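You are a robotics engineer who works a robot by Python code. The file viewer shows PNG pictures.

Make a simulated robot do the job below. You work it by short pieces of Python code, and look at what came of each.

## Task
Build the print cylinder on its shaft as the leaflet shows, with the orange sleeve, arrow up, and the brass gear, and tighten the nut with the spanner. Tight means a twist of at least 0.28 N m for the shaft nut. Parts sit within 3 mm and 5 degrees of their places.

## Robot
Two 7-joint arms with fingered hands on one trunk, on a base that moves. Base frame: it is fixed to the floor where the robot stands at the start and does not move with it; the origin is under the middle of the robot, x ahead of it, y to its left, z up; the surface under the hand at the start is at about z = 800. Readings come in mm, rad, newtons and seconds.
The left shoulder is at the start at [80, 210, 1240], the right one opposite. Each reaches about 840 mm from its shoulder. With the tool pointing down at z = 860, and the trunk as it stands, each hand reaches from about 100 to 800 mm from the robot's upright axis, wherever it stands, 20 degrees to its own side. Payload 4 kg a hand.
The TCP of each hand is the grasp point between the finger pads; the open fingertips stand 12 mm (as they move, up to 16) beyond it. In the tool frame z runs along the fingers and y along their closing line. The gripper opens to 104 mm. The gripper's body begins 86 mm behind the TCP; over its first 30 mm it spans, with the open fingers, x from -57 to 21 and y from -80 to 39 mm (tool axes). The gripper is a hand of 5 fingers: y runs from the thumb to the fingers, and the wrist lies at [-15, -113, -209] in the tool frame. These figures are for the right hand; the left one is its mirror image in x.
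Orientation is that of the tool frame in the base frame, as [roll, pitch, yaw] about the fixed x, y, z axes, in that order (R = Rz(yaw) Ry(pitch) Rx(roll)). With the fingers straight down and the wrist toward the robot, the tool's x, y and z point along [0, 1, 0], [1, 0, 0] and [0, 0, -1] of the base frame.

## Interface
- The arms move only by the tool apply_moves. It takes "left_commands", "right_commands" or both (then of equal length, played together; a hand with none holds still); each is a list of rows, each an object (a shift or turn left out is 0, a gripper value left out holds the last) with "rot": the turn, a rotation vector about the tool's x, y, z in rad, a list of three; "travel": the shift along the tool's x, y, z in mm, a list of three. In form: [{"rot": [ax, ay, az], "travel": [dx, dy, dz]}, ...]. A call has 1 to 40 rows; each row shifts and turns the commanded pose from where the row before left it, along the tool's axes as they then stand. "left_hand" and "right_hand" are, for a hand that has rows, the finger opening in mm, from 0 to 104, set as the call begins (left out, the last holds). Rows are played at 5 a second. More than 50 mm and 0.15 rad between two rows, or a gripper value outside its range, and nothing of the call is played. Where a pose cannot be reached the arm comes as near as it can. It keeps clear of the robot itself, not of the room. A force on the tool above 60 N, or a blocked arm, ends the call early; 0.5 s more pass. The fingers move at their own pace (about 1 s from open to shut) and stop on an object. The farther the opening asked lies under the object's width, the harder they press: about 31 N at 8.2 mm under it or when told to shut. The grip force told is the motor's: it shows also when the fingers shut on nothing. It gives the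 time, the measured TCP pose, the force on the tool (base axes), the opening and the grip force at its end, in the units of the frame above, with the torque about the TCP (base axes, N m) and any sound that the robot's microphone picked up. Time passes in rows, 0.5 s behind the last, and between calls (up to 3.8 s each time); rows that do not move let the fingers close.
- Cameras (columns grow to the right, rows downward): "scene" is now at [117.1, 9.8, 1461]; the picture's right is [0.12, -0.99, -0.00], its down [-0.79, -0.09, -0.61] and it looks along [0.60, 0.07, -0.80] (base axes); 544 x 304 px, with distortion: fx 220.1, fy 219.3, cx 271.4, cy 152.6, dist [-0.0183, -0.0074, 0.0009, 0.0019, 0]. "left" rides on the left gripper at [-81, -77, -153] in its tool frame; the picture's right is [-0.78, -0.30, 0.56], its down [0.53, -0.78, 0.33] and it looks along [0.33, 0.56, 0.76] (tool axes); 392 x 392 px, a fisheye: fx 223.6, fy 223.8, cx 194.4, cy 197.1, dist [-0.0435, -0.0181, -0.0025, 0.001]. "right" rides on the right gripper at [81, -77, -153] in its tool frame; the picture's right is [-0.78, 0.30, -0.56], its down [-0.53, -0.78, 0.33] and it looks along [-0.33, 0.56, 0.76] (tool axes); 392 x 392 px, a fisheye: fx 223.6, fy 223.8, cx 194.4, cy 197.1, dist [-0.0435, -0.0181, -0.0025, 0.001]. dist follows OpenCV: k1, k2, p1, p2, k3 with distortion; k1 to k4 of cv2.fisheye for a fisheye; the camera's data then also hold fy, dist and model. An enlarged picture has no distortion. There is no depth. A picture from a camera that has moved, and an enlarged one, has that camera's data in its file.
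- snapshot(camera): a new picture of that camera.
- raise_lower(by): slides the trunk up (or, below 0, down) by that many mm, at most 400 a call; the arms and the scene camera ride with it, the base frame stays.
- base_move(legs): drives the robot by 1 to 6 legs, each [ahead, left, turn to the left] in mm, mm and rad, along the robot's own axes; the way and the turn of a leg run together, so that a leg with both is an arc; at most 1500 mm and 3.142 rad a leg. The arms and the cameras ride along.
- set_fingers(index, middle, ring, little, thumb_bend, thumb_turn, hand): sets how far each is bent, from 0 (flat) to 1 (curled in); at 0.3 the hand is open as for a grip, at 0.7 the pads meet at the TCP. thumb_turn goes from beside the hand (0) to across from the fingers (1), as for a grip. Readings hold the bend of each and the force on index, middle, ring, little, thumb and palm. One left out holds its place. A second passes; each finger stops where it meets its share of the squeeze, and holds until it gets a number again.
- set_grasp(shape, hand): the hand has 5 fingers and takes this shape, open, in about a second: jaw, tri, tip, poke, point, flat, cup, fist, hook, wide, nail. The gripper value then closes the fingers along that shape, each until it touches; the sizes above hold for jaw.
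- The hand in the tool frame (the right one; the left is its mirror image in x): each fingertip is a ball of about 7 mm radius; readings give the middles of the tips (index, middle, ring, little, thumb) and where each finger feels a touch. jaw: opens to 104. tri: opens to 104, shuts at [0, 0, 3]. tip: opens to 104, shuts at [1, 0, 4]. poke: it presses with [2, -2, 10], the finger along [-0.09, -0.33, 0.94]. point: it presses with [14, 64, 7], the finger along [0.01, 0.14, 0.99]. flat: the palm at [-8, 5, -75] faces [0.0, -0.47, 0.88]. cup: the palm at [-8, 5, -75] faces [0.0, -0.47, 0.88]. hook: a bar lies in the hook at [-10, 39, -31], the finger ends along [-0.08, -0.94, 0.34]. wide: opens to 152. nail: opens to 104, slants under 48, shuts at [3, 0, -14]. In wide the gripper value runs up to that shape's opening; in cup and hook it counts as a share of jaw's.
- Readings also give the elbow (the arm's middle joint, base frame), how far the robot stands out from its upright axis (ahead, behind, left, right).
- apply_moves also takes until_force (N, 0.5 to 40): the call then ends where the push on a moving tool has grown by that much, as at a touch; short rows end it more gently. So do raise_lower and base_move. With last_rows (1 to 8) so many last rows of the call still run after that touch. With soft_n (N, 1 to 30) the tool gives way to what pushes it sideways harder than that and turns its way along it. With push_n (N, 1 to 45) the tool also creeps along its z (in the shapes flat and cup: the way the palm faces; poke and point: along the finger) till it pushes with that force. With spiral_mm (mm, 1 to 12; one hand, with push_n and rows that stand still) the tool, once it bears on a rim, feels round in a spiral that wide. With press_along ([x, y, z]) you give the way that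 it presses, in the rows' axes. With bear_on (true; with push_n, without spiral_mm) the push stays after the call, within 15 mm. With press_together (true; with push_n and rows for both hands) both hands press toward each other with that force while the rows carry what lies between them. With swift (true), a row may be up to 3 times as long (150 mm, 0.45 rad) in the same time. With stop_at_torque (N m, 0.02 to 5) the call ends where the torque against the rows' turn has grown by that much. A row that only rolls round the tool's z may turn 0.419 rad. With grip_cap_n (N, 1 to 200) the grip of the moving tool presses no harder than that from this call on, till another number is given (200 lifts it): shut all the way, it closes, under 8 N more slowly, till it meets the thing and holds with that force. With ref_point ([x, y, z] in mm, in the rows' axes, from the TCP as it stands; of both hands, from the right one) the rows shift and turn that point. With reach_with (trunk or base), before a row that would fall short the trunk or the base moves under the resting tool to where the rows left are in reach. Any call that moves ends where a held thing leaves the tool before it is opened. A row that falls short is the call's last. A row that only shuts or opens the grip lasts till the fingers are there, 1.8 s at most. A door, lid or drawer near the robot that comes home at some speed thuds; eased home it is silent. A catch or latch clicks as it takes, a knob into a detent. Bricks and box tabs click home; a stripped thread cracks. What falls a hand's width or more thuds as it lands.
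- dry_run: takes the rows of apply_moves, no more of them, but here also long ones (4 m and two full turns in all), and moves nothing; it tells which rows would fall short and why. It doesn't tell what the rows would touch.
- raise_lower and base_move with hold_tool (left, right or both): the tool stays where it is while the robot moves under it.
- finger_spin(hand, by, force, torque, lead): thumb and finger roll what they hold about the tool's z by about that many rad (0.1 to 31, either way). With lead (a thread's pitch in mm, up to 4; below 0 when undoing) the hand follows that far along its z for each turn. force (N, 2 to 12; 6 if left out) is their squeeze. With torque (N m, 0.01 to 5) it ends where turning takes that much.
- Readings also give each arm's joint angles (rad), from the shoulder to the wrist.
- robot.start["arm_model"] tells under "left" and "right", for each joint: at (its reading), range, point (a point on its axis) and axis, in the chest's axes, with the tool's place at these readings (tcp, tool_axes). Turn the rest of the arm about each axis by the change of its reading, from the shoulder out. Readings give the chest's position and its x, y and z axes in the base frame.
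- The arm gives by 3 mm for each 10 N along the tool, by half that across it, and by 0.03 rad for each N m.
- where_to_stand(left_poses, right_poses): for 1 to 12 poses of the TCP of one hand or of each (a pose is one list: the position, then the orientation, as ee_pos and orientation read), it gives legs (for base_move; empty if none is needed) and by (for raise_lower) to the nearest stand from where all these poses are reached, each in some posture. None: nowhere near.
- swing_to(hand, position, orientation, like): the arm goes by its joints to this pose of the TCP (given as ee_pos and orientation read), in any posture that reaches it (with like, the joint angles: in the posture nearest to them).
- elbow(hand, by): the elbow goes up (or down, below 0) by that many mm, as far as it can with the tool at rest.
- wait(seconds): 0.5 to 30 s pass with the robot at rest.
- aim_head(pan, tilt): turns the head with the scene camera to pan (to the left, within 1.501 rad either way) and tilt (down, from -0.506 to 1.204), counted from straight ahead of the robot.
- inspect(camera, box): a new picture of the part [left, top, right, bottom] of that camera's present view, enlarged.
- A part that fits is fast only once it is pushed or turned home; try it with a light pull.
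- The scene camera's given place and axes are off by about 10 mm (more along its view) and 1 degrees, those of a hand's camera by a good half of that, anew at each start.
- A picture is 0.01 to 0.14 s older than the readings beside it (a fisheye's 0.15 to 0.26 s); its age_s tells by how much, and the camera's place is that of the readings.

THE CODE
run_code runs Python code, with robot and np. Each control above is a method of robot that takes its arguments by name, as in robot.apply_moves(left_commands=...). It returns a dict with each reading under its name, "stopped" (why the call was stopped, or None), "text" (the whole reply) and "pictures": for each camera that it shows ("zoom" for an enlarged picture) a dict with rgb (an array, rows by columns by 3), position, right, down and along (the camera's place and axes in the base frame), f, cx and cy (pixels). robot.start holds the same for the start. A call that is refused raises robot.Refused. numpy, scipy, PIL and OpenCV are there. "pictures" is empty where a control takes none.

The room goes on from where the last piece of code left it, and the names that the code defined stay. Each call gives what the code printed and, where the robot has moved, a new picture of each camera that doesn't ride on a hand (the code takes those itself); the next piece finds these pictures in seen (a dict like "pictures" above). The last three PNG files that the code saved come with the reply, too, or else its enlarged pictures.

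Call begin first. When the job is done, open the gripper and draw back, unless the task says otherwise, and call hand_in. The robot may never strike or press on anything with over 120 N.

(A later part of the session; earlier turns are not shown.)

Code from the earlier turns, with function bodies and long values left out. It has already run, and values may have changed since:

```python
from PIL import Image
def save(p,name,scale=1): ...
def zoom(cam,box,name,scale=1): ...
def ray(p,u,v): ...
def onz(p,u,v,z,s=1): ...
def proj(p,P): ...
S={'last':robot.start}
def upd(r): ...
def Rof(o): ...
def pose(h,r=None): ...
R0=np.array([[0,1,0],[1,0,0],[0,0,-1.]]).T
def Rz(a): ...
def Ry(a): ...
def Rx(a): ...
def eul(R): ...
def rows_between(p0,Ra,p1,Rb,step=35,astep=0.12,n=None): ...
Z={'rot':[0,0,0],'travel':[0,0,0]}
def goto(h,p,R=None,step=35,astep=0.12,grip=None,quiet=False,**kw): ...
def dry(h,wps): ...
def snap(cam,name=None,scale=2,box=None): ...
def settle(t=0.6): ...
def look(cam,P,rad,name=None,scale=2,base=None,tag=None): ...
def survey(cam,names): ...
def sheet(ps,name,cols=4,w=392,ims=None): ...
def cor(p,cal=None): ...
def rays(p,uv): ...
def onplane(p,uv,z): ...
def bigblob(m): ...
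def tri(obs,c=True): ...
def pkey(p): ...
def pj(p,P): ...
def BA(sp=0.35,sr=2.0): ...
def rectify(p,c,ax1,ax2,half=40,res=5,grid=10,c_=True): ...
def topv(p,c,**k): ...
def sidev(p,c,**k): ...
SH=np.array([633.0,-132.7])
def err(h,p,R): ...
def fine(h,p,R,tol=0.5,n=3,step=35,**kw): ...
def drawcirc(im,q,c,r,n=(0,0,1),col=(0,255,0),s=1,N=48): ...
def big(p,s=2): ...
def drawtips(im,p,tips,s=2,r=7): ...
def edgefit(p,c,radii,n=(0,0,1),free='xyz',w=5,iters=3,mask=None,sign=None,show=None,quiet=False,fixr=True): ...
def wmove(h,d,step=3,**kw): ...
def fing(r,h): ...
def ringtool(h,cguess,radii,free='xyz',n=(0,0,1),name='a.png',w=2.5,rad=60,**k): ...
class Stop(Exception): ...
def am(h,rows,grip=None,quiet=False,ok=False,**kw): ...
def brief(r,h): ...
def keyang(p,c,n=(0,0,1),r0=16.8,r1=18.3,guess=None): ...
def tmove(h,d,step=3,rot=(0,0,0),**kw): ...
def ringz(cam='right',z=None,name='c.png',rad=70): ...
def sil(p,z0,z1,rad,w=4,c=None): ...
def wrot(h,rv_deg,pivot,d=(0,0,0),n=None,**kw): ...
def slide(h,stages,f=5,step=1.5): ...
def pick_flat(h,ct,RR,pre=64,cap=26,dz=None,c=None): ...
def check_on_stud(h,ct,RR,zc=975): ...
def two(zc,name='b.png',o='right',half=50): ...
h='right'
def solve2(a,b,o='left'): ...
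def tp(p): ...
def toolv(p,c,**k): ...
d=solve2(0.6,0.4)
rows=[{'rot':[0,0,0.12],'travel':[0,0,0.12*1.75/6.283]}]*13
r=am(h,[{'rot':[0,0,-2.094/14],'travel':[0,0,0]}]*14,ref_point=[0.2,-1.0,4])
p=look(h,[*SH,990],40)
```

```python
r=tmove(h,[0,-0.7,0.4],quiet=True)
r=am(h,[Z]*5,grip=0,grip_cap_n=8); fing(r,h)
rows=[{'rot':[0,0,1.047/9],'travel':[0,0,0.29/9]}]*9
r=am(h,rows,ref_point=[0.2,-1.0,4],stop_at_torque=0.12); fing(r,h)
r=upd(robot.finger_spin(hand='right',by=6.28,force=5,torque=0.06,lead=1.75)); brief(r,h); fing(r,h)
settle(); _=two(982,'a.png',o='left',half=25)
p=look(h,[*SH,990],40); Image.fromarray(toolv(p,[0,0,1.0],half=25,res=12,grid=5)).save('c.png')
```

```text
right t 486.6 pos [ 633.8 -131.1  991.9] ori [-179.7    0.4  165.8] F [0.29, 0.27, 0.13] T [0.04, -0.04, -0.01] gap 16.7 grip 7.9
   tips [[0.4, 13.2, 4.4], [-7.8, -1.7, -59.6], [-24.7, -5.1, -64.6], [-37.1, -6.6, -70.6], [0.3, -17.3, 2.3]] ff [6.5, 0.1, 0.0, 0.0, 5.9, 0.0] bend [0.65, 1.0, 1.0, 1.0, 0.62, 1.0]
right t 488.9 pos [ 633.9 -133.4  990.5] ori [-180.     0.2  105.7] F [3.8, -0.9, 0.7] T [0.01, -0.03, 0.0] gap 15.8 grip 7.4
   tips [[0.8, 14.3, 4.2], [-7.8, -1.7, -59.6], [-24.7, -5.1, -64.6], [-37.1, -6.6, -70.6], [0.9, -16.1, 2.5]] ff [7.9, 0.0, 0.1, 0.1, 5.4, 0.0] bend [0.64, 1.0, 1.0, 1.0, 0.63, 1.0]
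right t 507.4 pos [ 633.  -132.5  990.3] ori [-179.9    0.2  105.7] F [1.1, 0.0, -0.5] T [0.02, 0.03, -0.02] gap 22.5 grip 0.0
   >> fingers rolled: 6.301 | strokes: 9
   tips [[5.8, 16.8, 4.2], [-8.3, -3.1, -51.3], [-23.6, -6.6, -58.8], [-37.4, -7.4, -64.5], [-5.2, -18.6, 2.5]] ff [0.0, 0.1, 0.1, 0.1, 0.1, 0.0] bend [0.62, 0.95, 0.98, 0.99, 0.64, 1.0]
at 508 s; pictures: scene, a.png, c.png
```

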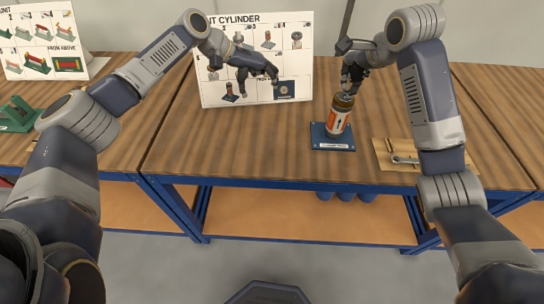

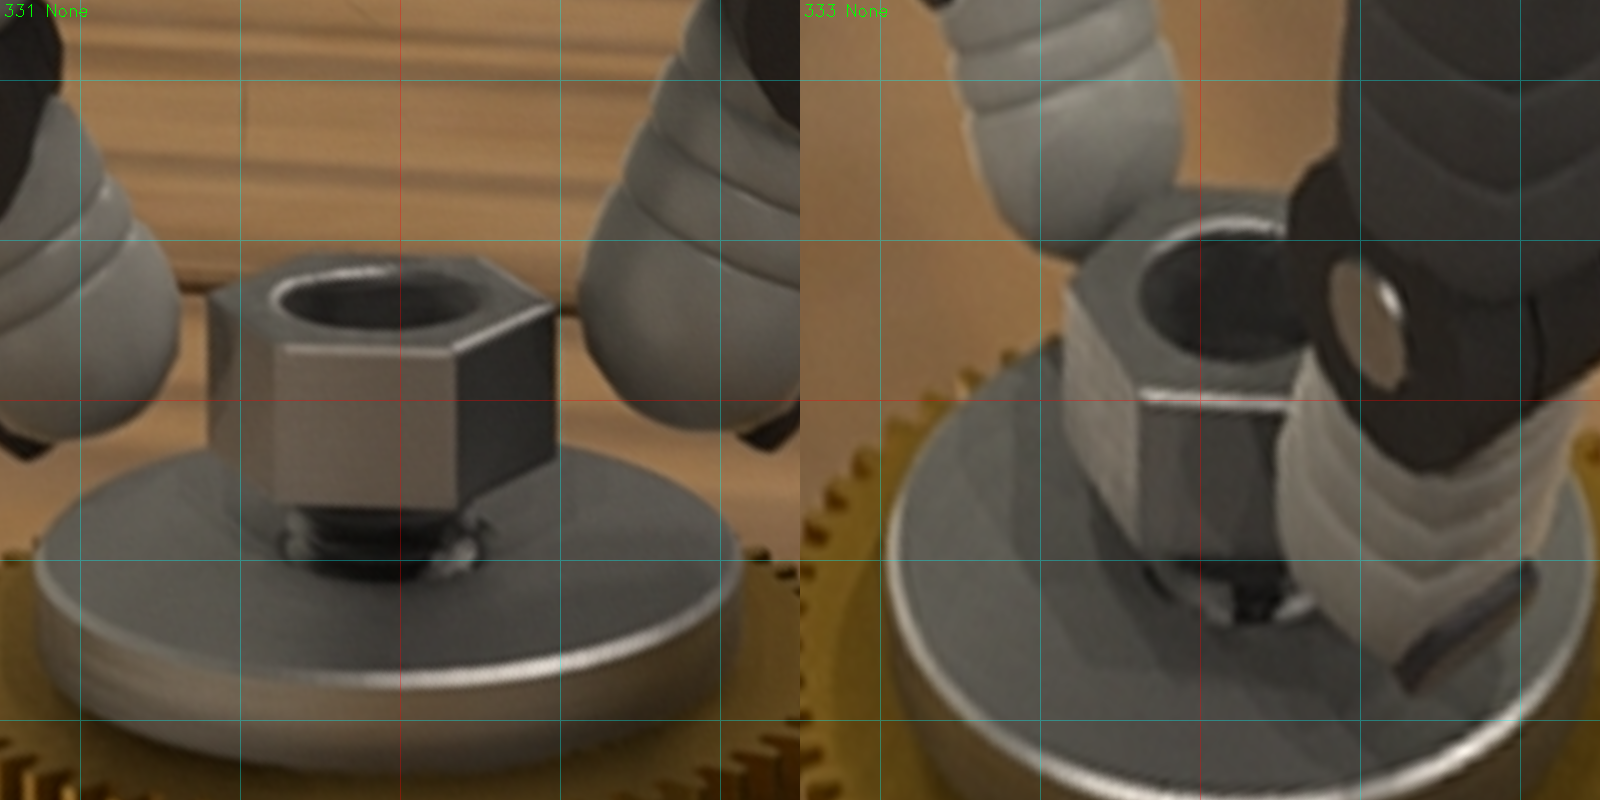

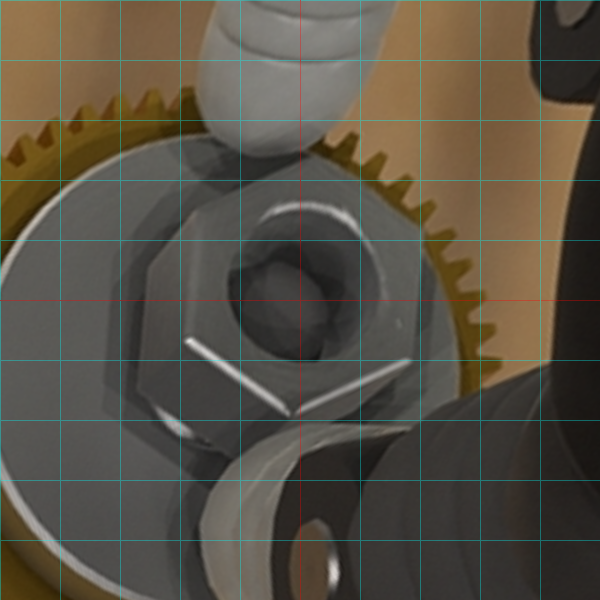

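```python
r=tmove(h,[0,0,0.9],quiet=True)
r=upd(robot.finger_spin(hand='right',by=12.0,force=5,torque=0.06,lead=1.75)); brief(r,h); fing(r,h)
settle(); _=two(980,'a.png',o='left',half=25)
```

```text
right t 542.8 pos [ 632.9 -132.1  985.6] ori [-180.     0.2  105.7] F [-0.31, 0.22, -0.1] T [0.04, 0.0, 0.0] gap 24.1 grip 0.0
   >> fingers rolled: 12.008 | strokes: 16
   tips [[6.0, 19.4, 3.5], [-8.9, -2.0, -49.8], [-25.5, -7.0, -56.3], [-37.0, -6.9, -64.1], [-5.9, -18.8, 3.0]] ff [0.0, 0.0, 0.0, 0.1, 0.0, 0.1] bend [0.61, 0.94, 0.96, 0.98, 0.63, 1.0]
at 543 s; pictures: scene, a.png
```

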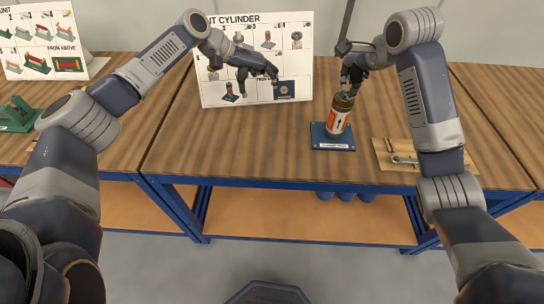

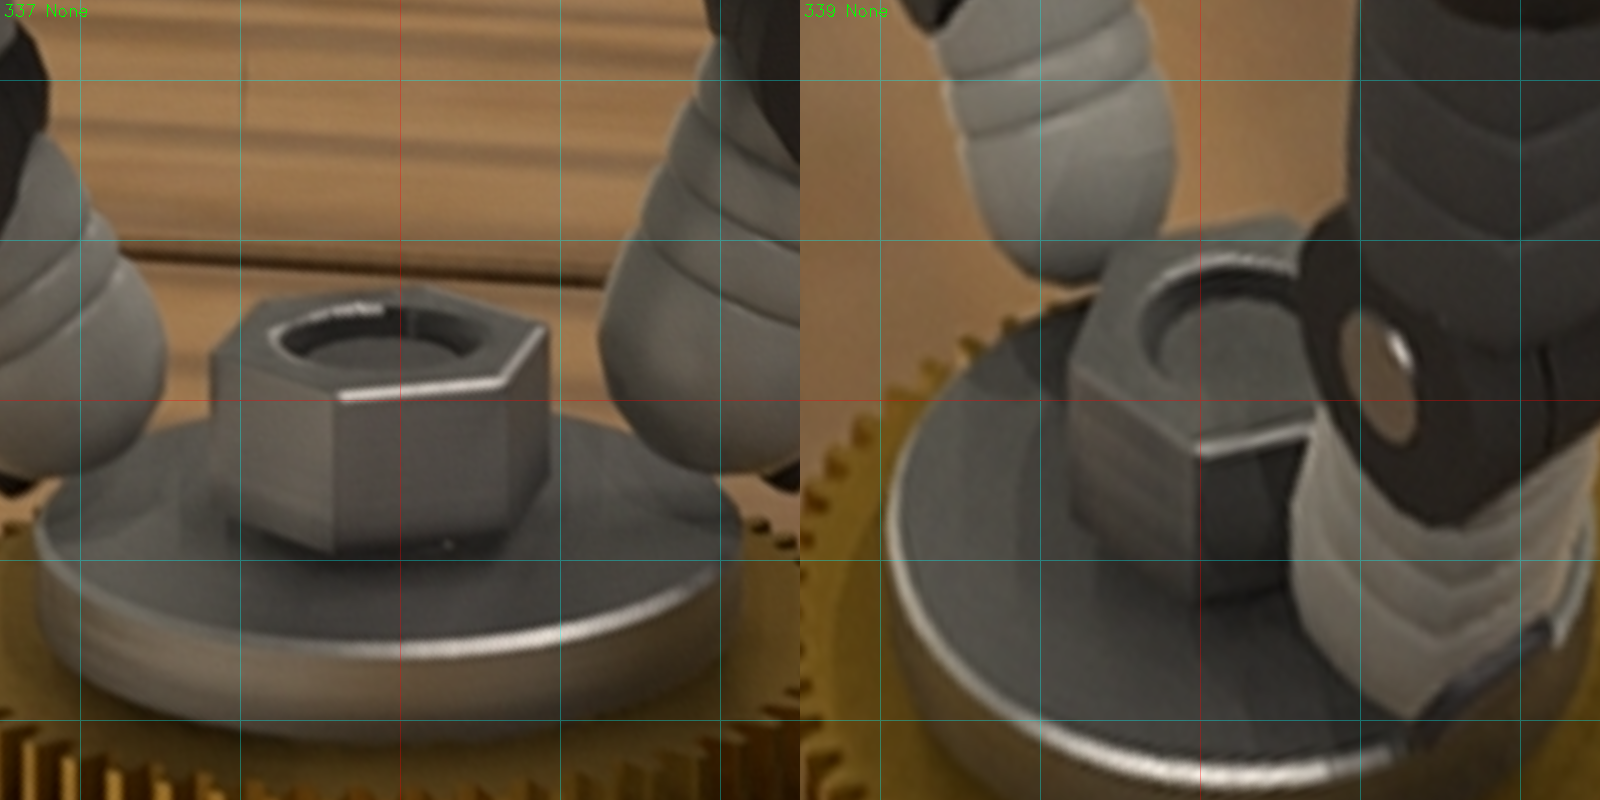

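```python
r=upd(robot.finger_spin(hand='right',by=7.0,force=5,torque=0.06,lead=1.75)); brief(r,h); fing(r,h)
settle(); _=two(980,'a.png',o='left',half=25)
```

```text
right t 595.4 pos [ 628.6 -122.3  990.9] ori [-179.7    0.3  127. ] F [-0.3, -1.6, 0.6] T [0.04, -0.01, 0.0] gap 37.4 grip 0.0
   >> fingers rolled: 5.166 | strokes: 7 | stopped: it turns too hard, or the strokes slip, at about 0.03 N m
   tips [[-0.7, 25.9, 3.3], [-7.7, -3.8, -46.7], [-25.2, -6.9, -54.8], [-36.1, -8.7, -62.1], [0.5, -27.0, 2.8]] ff [0.1, 0.0, 0.0, 0.0, 0.0, 0.0] bend [0.55, 0.93, 0.95, 0.96, 0.56, 1.0]
at 596 s; pictures: scene, a.png
```

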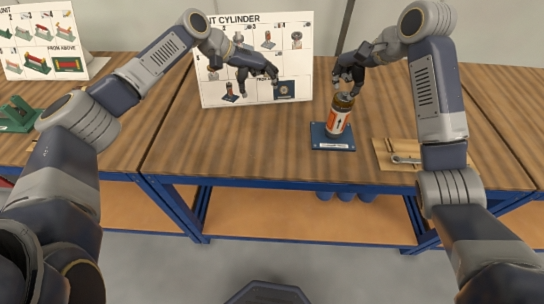

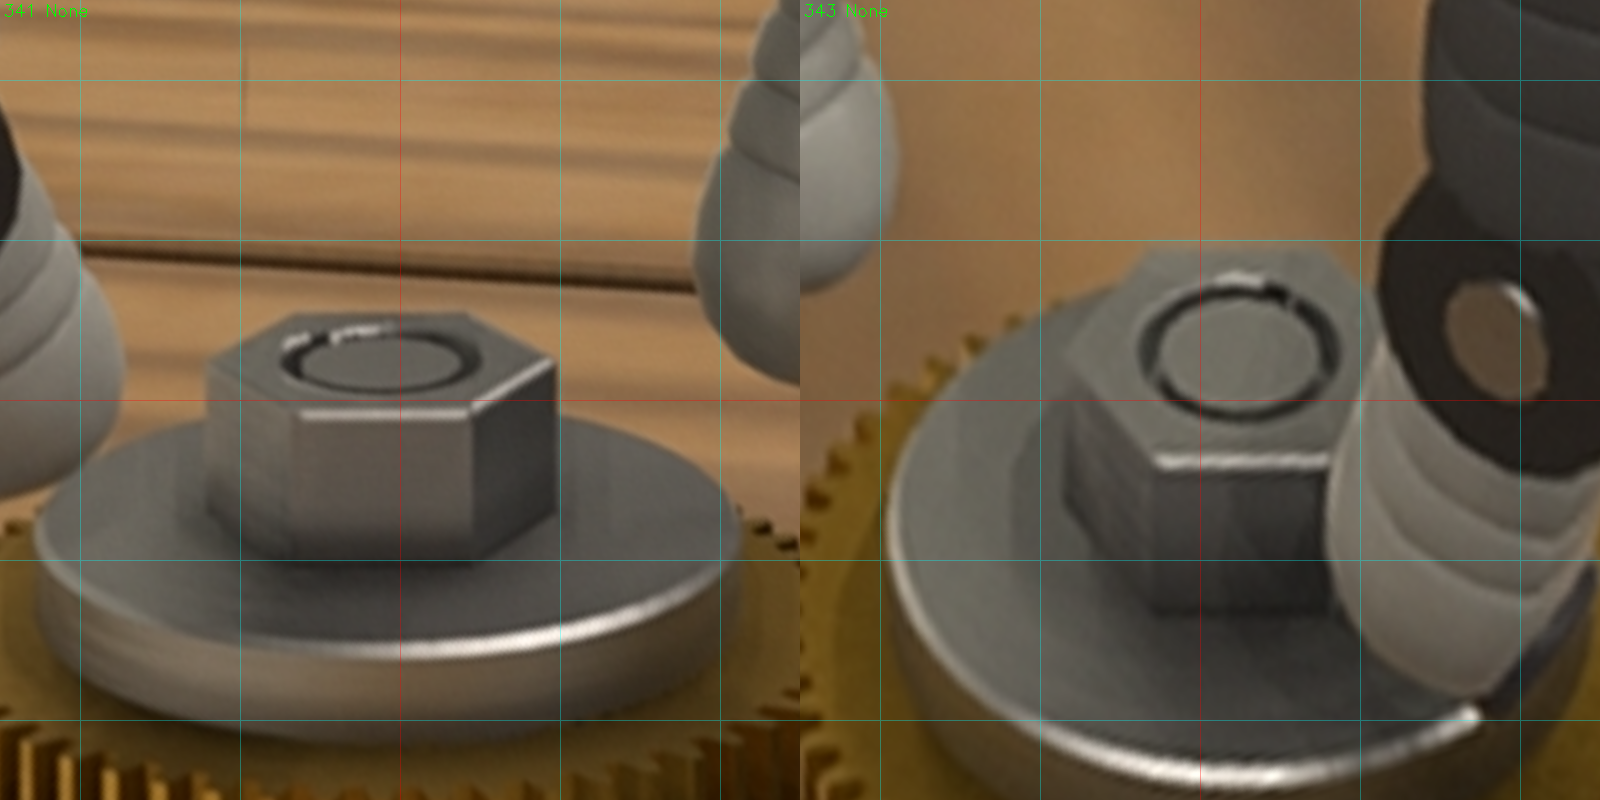

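```python
r=wmove(h,[0,0,25],6,until_force=5)
r=goto(h,[640,-200,1015],Rz(25)@R0,grip=60); settle()
pn=look(h,[*SH,983],30); Image.fromarray(topv(pn,[*SH,982.7],half=25,res=14,grid=5)).save('c.png')
r=goto(h,[600,-360,980],Rz(10)@R0)
r=upd(robot.set_grasp(shape='tri',hand=h))
SP=[]
for P,Rr in [([590,-410,880],Rz(4)@R0),([640,-480,870],Rz(20)@R0),([600,-545,880],Rz(-10)@R0)]:
    r=goto(h,P,Rr,grip=50); settle(); b=snap(h)
    SP.append((look(h,[550,-319,825],35,base=b),look(h,[557,-420,822],120,base=b),look(h,[564,-520,822],40,base=b)))
ims=[rectify(s[1],[557,-420,822],[0,-1,0],[-1,0,0],half=130,res=6)[480:1080] for s in SP[1:] if s[1] is not None]
Image.fromarray(np.vstack(ims)).save('a.png')
X=[x for s in SP for x in s if x is not None]; sheet(X,'b.png',3,500)
```

```text
right t 597.5 pos [ 627.1 -124.  1015.7] ori [-179.6    0.1  126.9] F [0.3, 0.3, 0.6] T [0.01, -0.01, 0.02] gap 37.4 grip 0.0
right t 598.7 pos [ 641.5 -198.6 1014. ] ori [-180.     0.1  115.1] F [-0.4, 0.2, 0.2] T [-0.01, 0.0, 0.02] gap 57.9 grip 0.2
right t 601.0 pos [ 599.6 -360.4  981.6] ori [180.   -0.1 100. ] F [-0.1, 0.9, 0.0] T [-0.02, 0.0, 0.0] gap 57.9 grip 0.1
right t 603.2 pos [ 590.8 -408.5  878.2] ori [180.   -0.1  93.7] F [0.1, 0.0, -0.7] T [0.0, 0.03, 0.0] gap 51.0 grip 0.1
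right t 604.9 pos [ 639.1 -482.7  871.6] ori [179.8  -0.1 110.1] F [0.4, 0.5, -0.2] T [-0.04, 0.0, -0.03] gap 50.7 grip 0.1
right t 606.8 pos [ 601.6 -545.1  880.5] ori [179.7  -0.1  80.2] F [-0.7, -0.2, -0.1] T [0.03, 0.0, 0.04] gap 50.7 grip 0.0
at 607 s; pictures: scene, c.png, a.png, b.png
```

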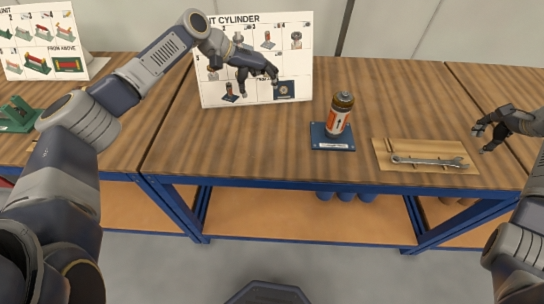

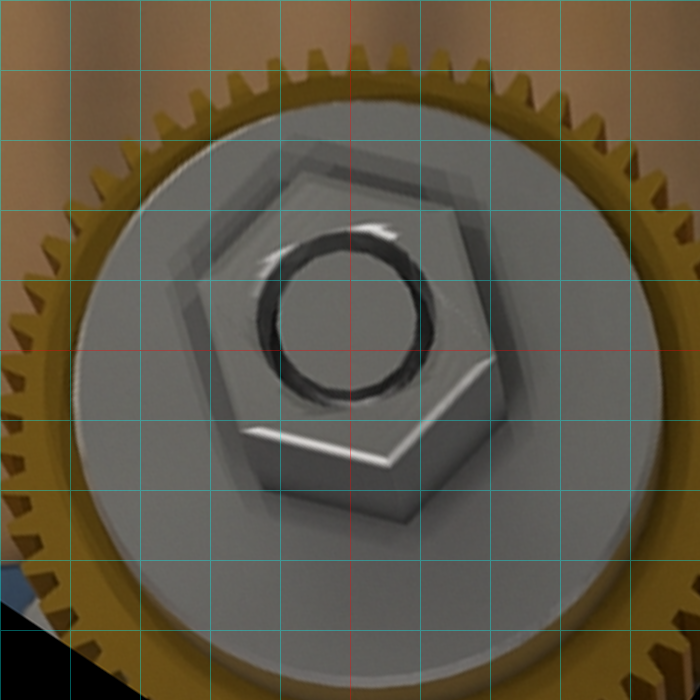

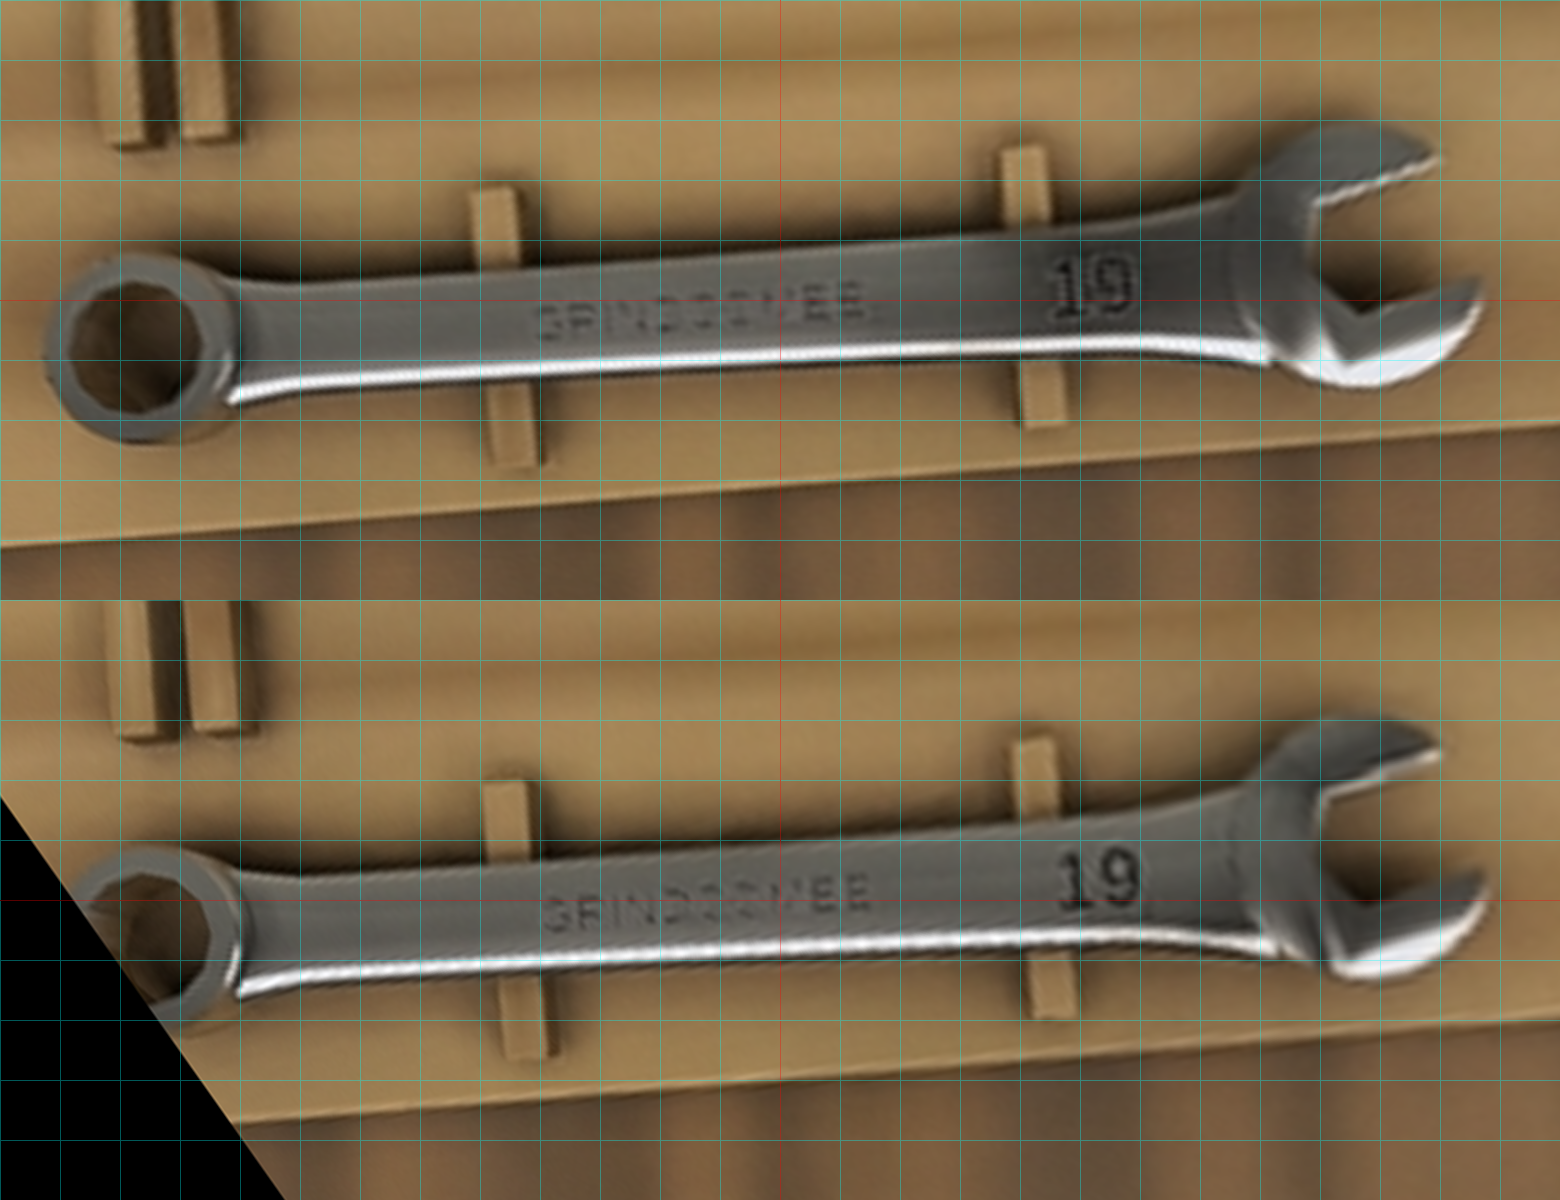

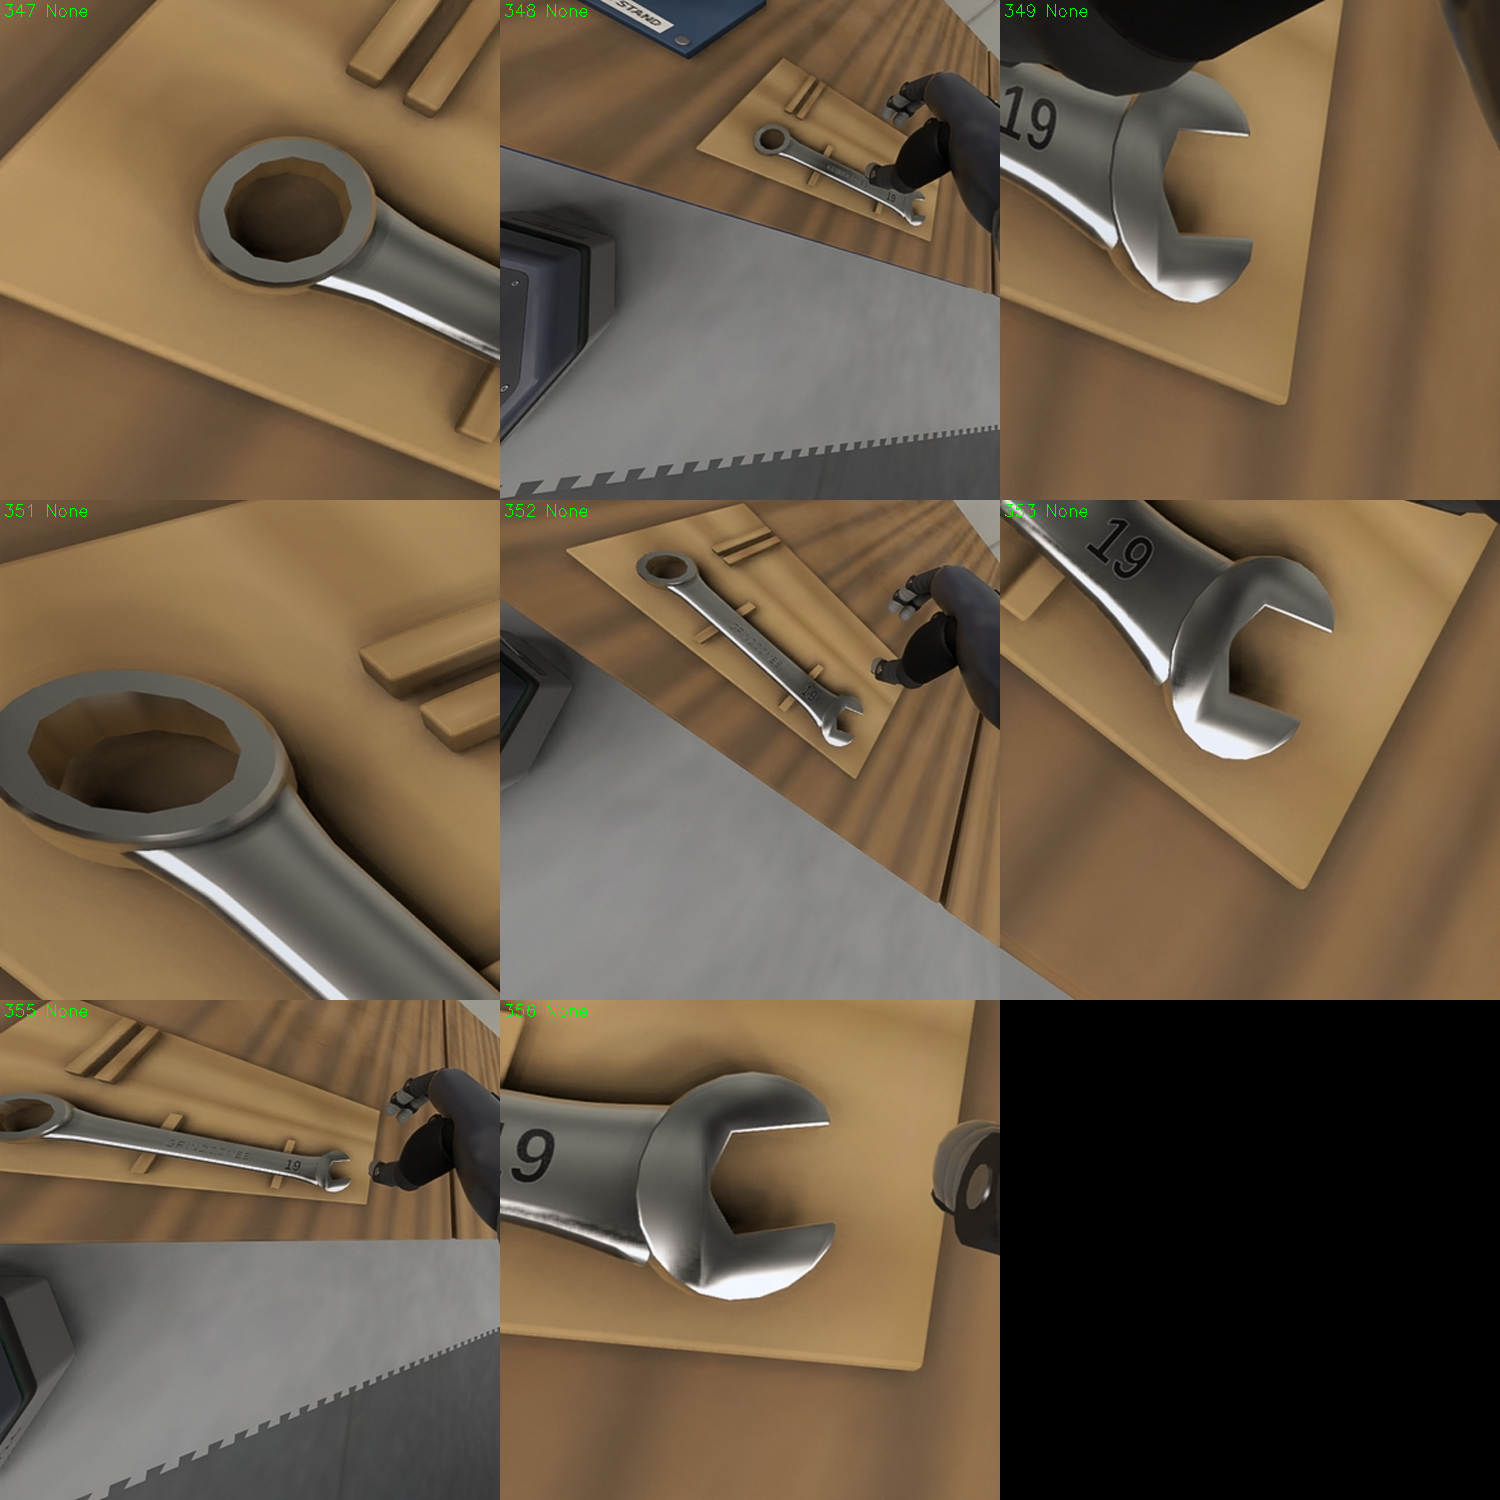

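```python
Rp=Rz(3.3)@R0; SG=np.array([556.2,-425])
r=goto(h,[*SG,880],Rp,grip=44)
r=fine(h,[*SG,842],Rp,n=1,step=15)
r=tmove(h,[0,0,12],3,until_force=3)
r=tmove(h,[0,0,14],1.0,until_force=2.5); fing(r,h); r=settle(); brief(r,h); fing(r,h)
p=look(h,[*SG,820],45,'a.png')
Image.fromarray(toolv(p,[0,0,-2],half=35,res=10,grid=5)).save('c.png')
p2=look('scene',[*SG,825],130,'b.png',2)
```

```text
right t 608.7 pos [ 556.4 -424.   879.2] ori [-179.7   -0.1   93.2] F [-0.2, 0.1, -0.3] T [0.01, 0.01, -0.02] gap 42.9 grip 0.1
right t 610.9 pos [ 556.9 -424.2  841.8] ori [180.    0.2  93.2] F [-0.6, 0.0, 0.2] T [0.0, 0.03, 0.0] gap 43.5 grip 0.0
   err [-0.7 -0.8  0.2] [0.23 0.05 0.08] tries 0
right t 612.1 pos [ 557.6 -423.9  828.5] ori [180.    0.2  93.2] F [0.3, 0.2, 0.1] T [0.01, 0.0, 0.01] gap 43.5 grip 0.1
right t 615.3 pos [ 557.5 -425.3  819.1] ori [180.    0.2  93.2] F [-0.7, 0.1, -0.3] T [-0.01, -0.02, -0.02] gap 43.5 grip 0.0
   >> stopped in row 13 (right hand): the force on the tool changed by as much as was asked; the commanded pose now lies on the row's line, as far along as the tool got
   tips [[8.8, 28.9, 3.6], [-8.3, 29.1, 4.1], [-24.9, -6.8, -55.1], [-36.2, -7.8, -61.0], [0.2, -29.8, 3.0]] ff [0.3, 0.1, 0.0, 0.0, 0.0, 0.1] bend [0.53, 0.53, 0.95, 0.96, 0.53, 1.0]
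right t 615.9 pos [ 557.5 -425.2  819.1] ori [180.    0.2  93.2] F [0.13, -0.05, 0.54] T [-0.01, 0.01, -0.02] gap 43.6 grip 0.0
   tips [[8.8, 28.9, 4.2], [-8.3, 29.1, 4.1], [-24.9, -6.8, -55.1], [-36.2, -7.8, -61.0], [0.2, -29.8, 3.0]] ff [0.1, 0.0, 0.0, 0.1, 0.0, 0.0] bend [0.53, 0.53, 0.95, 0.96, 0.53, 1.0]
at 616 s; pictures: scene, a.png, c.png, b.png
```

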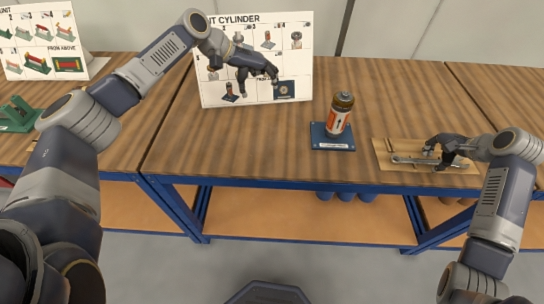

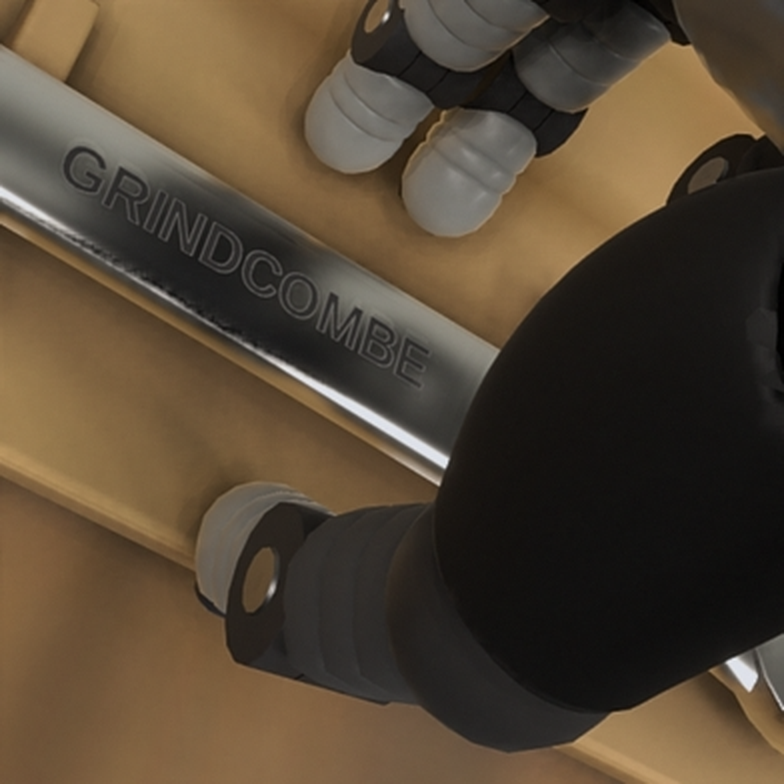

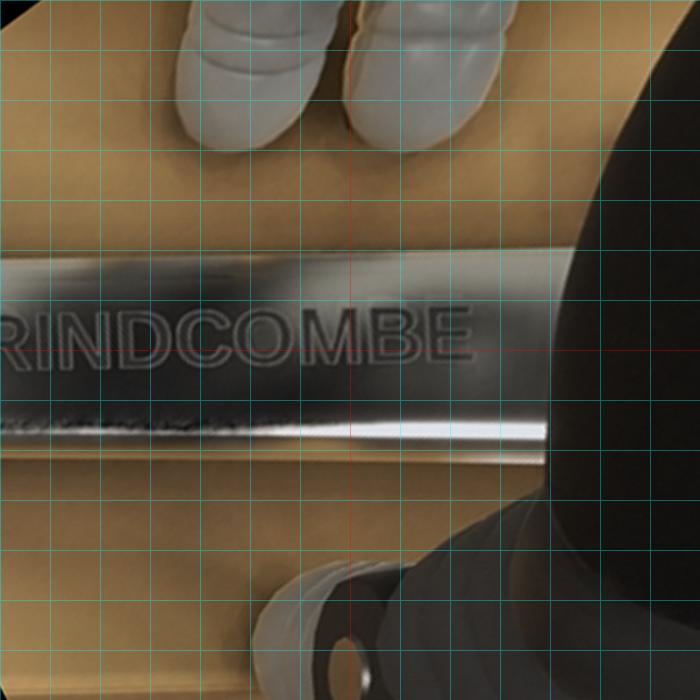

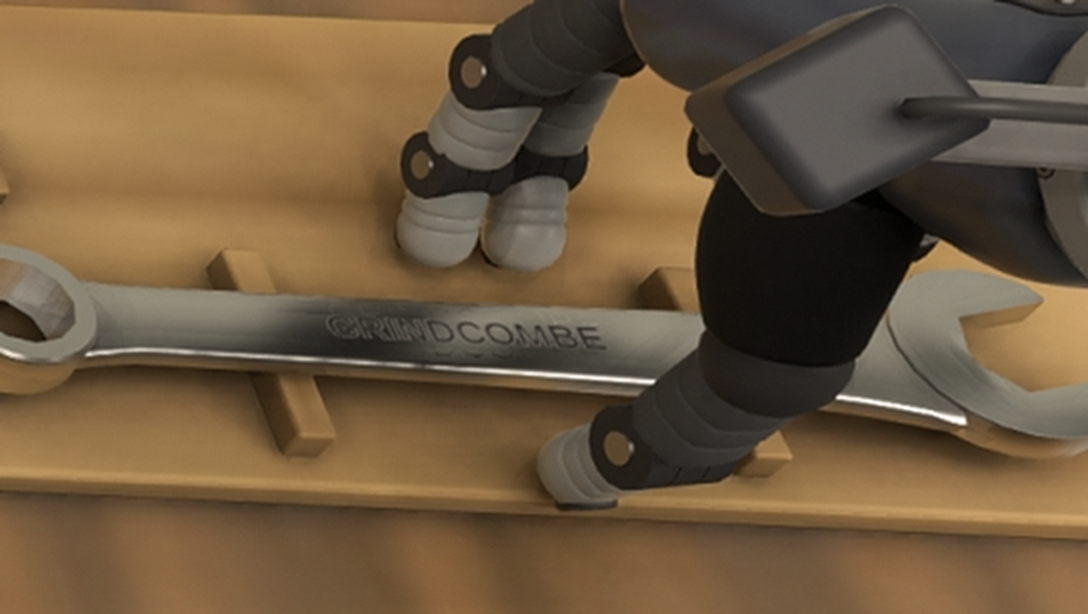

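```python
r=tmove(h,[0,-0.6,-1.5]); SPICK=pose(h)
r=am(h,[Z]*3,grip=27,quiet=True)
r=am(h,[Z]*8,grip=0,grip_cap_n=26); fing(r,h); print(r.get(h+'_touch'))
settle(); SPICK=pose(h)
def ringend(tag=None):
    p0,Ra=pose(h); p=look(h,p0+Ra@[108,0,-4],30); return p
p=ringend(); i1=toolv(p,[108,0,-4],half=25,res=12,grid=5)
r=tmove(h,[0,0,-8],2,quiet=True); r=settle(1.5); brief(r,h); fing(r,h); print(r.get(h+'_touch'))
p=ringend(); i2=toolv(p,[108,0,-4],half=25,res=12,grid=5)
r=am(h,[{'rot':[0,0,0],'travel':[0,0,s*10]} for s in (-1,1)]*4,quiet=True); r=settle(1.5); brief(r,h); fing(r,h); print(r.get(h+'_touch'))
p=ringend(); i3=toolv(p,[108,0,-4],half=25,res=12,grid=5)
sheet(None,'a.png',3,520,[i1,i2,i3])
p2=look('scene',[*SG,830],170,'b.png',2)
```

```text
right t 616.3 pos [ 555.1 -425.5  820.7] ori [180.    0.2  93.2] F [-0.3, 0.2, 0.3] T [0.01, -0.01, 0.01] gap 43.4 grip 0.0
right t 620.1 pos [ 555.2 -425.8  820.4] ori [180.    0.2  93.2] F [-0.06, -0.04, 0.12] T [0.01, 0.02, -0.01] gap 13.0 grip 26.1
   tips [[9.3, 15.3, 3.8], [-9.7, 14.9, 3.7], [-25.3, -5.2, -64.9], [-36.9, -5.4, -70.3], [0.4, -13.5, 2.6]] ff [13.3, 12.0, 0.0, 0.0, 25.2, 0.1] bend [0.64, 0.64, 1.0, 1.0, 0.65, 1.0]
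[[8.8, 11.2, 3.4], [-10.7, 11.5, 5.2], None, None, [0.7, -9.4, 3.2]]
right t 623.4 pos [ 555.5 -423.4  829.6] ori [180.    0.1  93.2] F [0.09, 0.01, -1.62] T [-0.01, -0.03, 0.03] gap 12.6 grip 25.8
   tips [[10.0, 14.3, 3.8], [-9.7, 14.9, 3.7], [-24.4, -3.9, -64.4], [-37.0, -5.4, -71.6], [0.4, -13.5, 2.6]] ff [13.7, 12.5, 0.0, 0.1, 26.1, 0.0] bend [0.64, 0.64, 1.0, 1.0, 0.65, 1.0]
[[10.1, 9.6, 3.9], [-9.6, 10.9, 3.8], None, None, [0.2, -9.9, 2.9]]
right t 626.9 pos [ 555.2 -425.3  829.2] ori [180.    0.2  93.2] F [0.04, 0.1, -1.54] T [0.0, 0.0, -0.02] gap 12.1 grip 26.0
   tips [[7.1, 13.9, 4.0], [-7.1, 14.0, 4.0], [-24.4, -3.9, -64.4], [-37.0, -5.4, -71.6], [1.3, -14.5, 2.8]] ff [12.8, 13.5, 0.0, 0.0, 26.3, 0.0] bend [0.64, 0.65, 1.0, 1.0, 0.65, 1.0]
[[8.4, 9.6, 4.4], [-6.9, 9.3, 2.8], None, None, [0.9, -10.6, 3.0]]
at 627 s; pictures: scene, a.png, b.png
```

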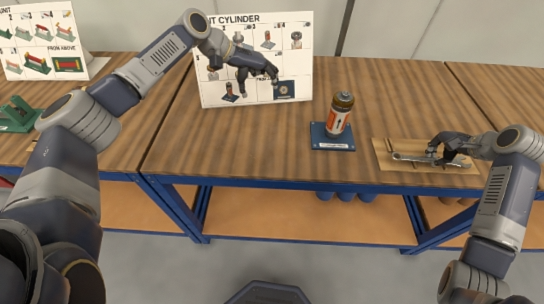

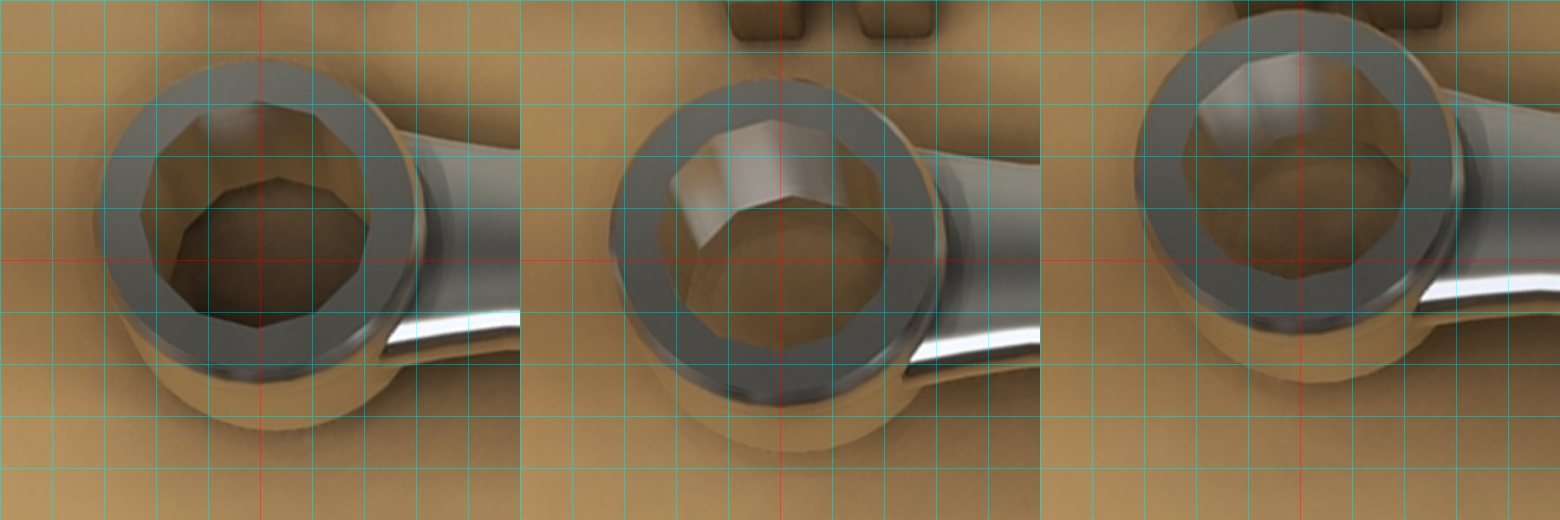

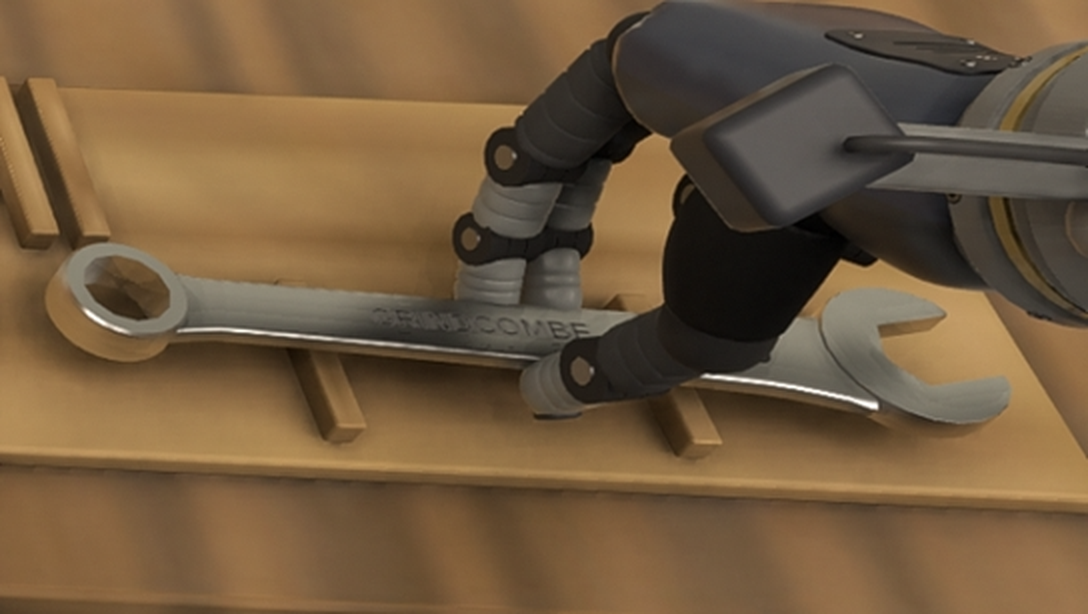

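```python
SRR=[(14.8,0),(11.0,0)]
def ringpos(g,show=None):
    p=ringend(); q=tp(p)
    c,n,rr=edgefit(q,g,[(11.0,0)],n=(0,0,1),free='xyz',w=3,quiet=True); print('  ring top centre in tool',c); return c,p
g=np.array([108.5,9,-4]); g,p=ringpos(g); ims=[]
for i in range(3):
    rows=[{'rot':[0,0,0],'travel':[0,0,s*10]} for s in (-1,1)]*4 if i!=1 else [{'rot':[0,0,0],'travel':[s*8,s*8,0]} for s in (-1,1)]*4
    r=am(h,rows,quiet=True); r=settle(2); fing(r,h)
    g,p=ringpos(g); ims.append(toolv(p,[108,5,-4],half=25,res=12,grid=5))
sheet(None,'a.png',3,520,ims)
pl=look('left',[555,-380,830],100,'b.png',2)
```

```text
ring top centre in tool [108.84  10.54  -1.33]
   tips [[7.1, 13.9, 4.0], [-6.9, 13.8, 3.7], [-24.4, -3.9, -64.4], [-37.0, -5.4, -71.6], [0.9, -14.1, 3.4]] ff [13.3, 12.1, 0.1, 0.1, 25.2, 0.0] bend [0.65, 0.64, 1.0, 1.0, 0.65, 1.0]
  ring top centre in tool [105.51   4.45 -12.91]
   tips [[8.8, 14.0, 3.0], [-9.0, 15.2, 3.5], [-24.4, -3.9, -64.4], [-37.0, -5.4, -71.6], [-0.1, -14.2, 2.7]] ff [13.0, 13.0, 0.1, 0.0, 26.0, 0.0] bend [0.65, 0.65, 1.0, 1.0, 0.65, 1.0]
  ring top centre in tool [104.69   2.43 -16.69]
   tips [[8.8, 14.0, 3.0], [-7.8, 13.5, 3.8], [-24.4, -3.9, -64.4], [-37.0, -5.4, -71.6], [0.4, -13.5, 2.8]] ff [13.4, 12.5, 0.1, 0.1, 25.8, 0.0] bend [0.65, 0.65, 1.0, 1.0, 0.65, 1.0]
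  ring top centre in tool [105.16   0.6  -16.45]
at 639 s; pictures: scene, a.png, b.png
```

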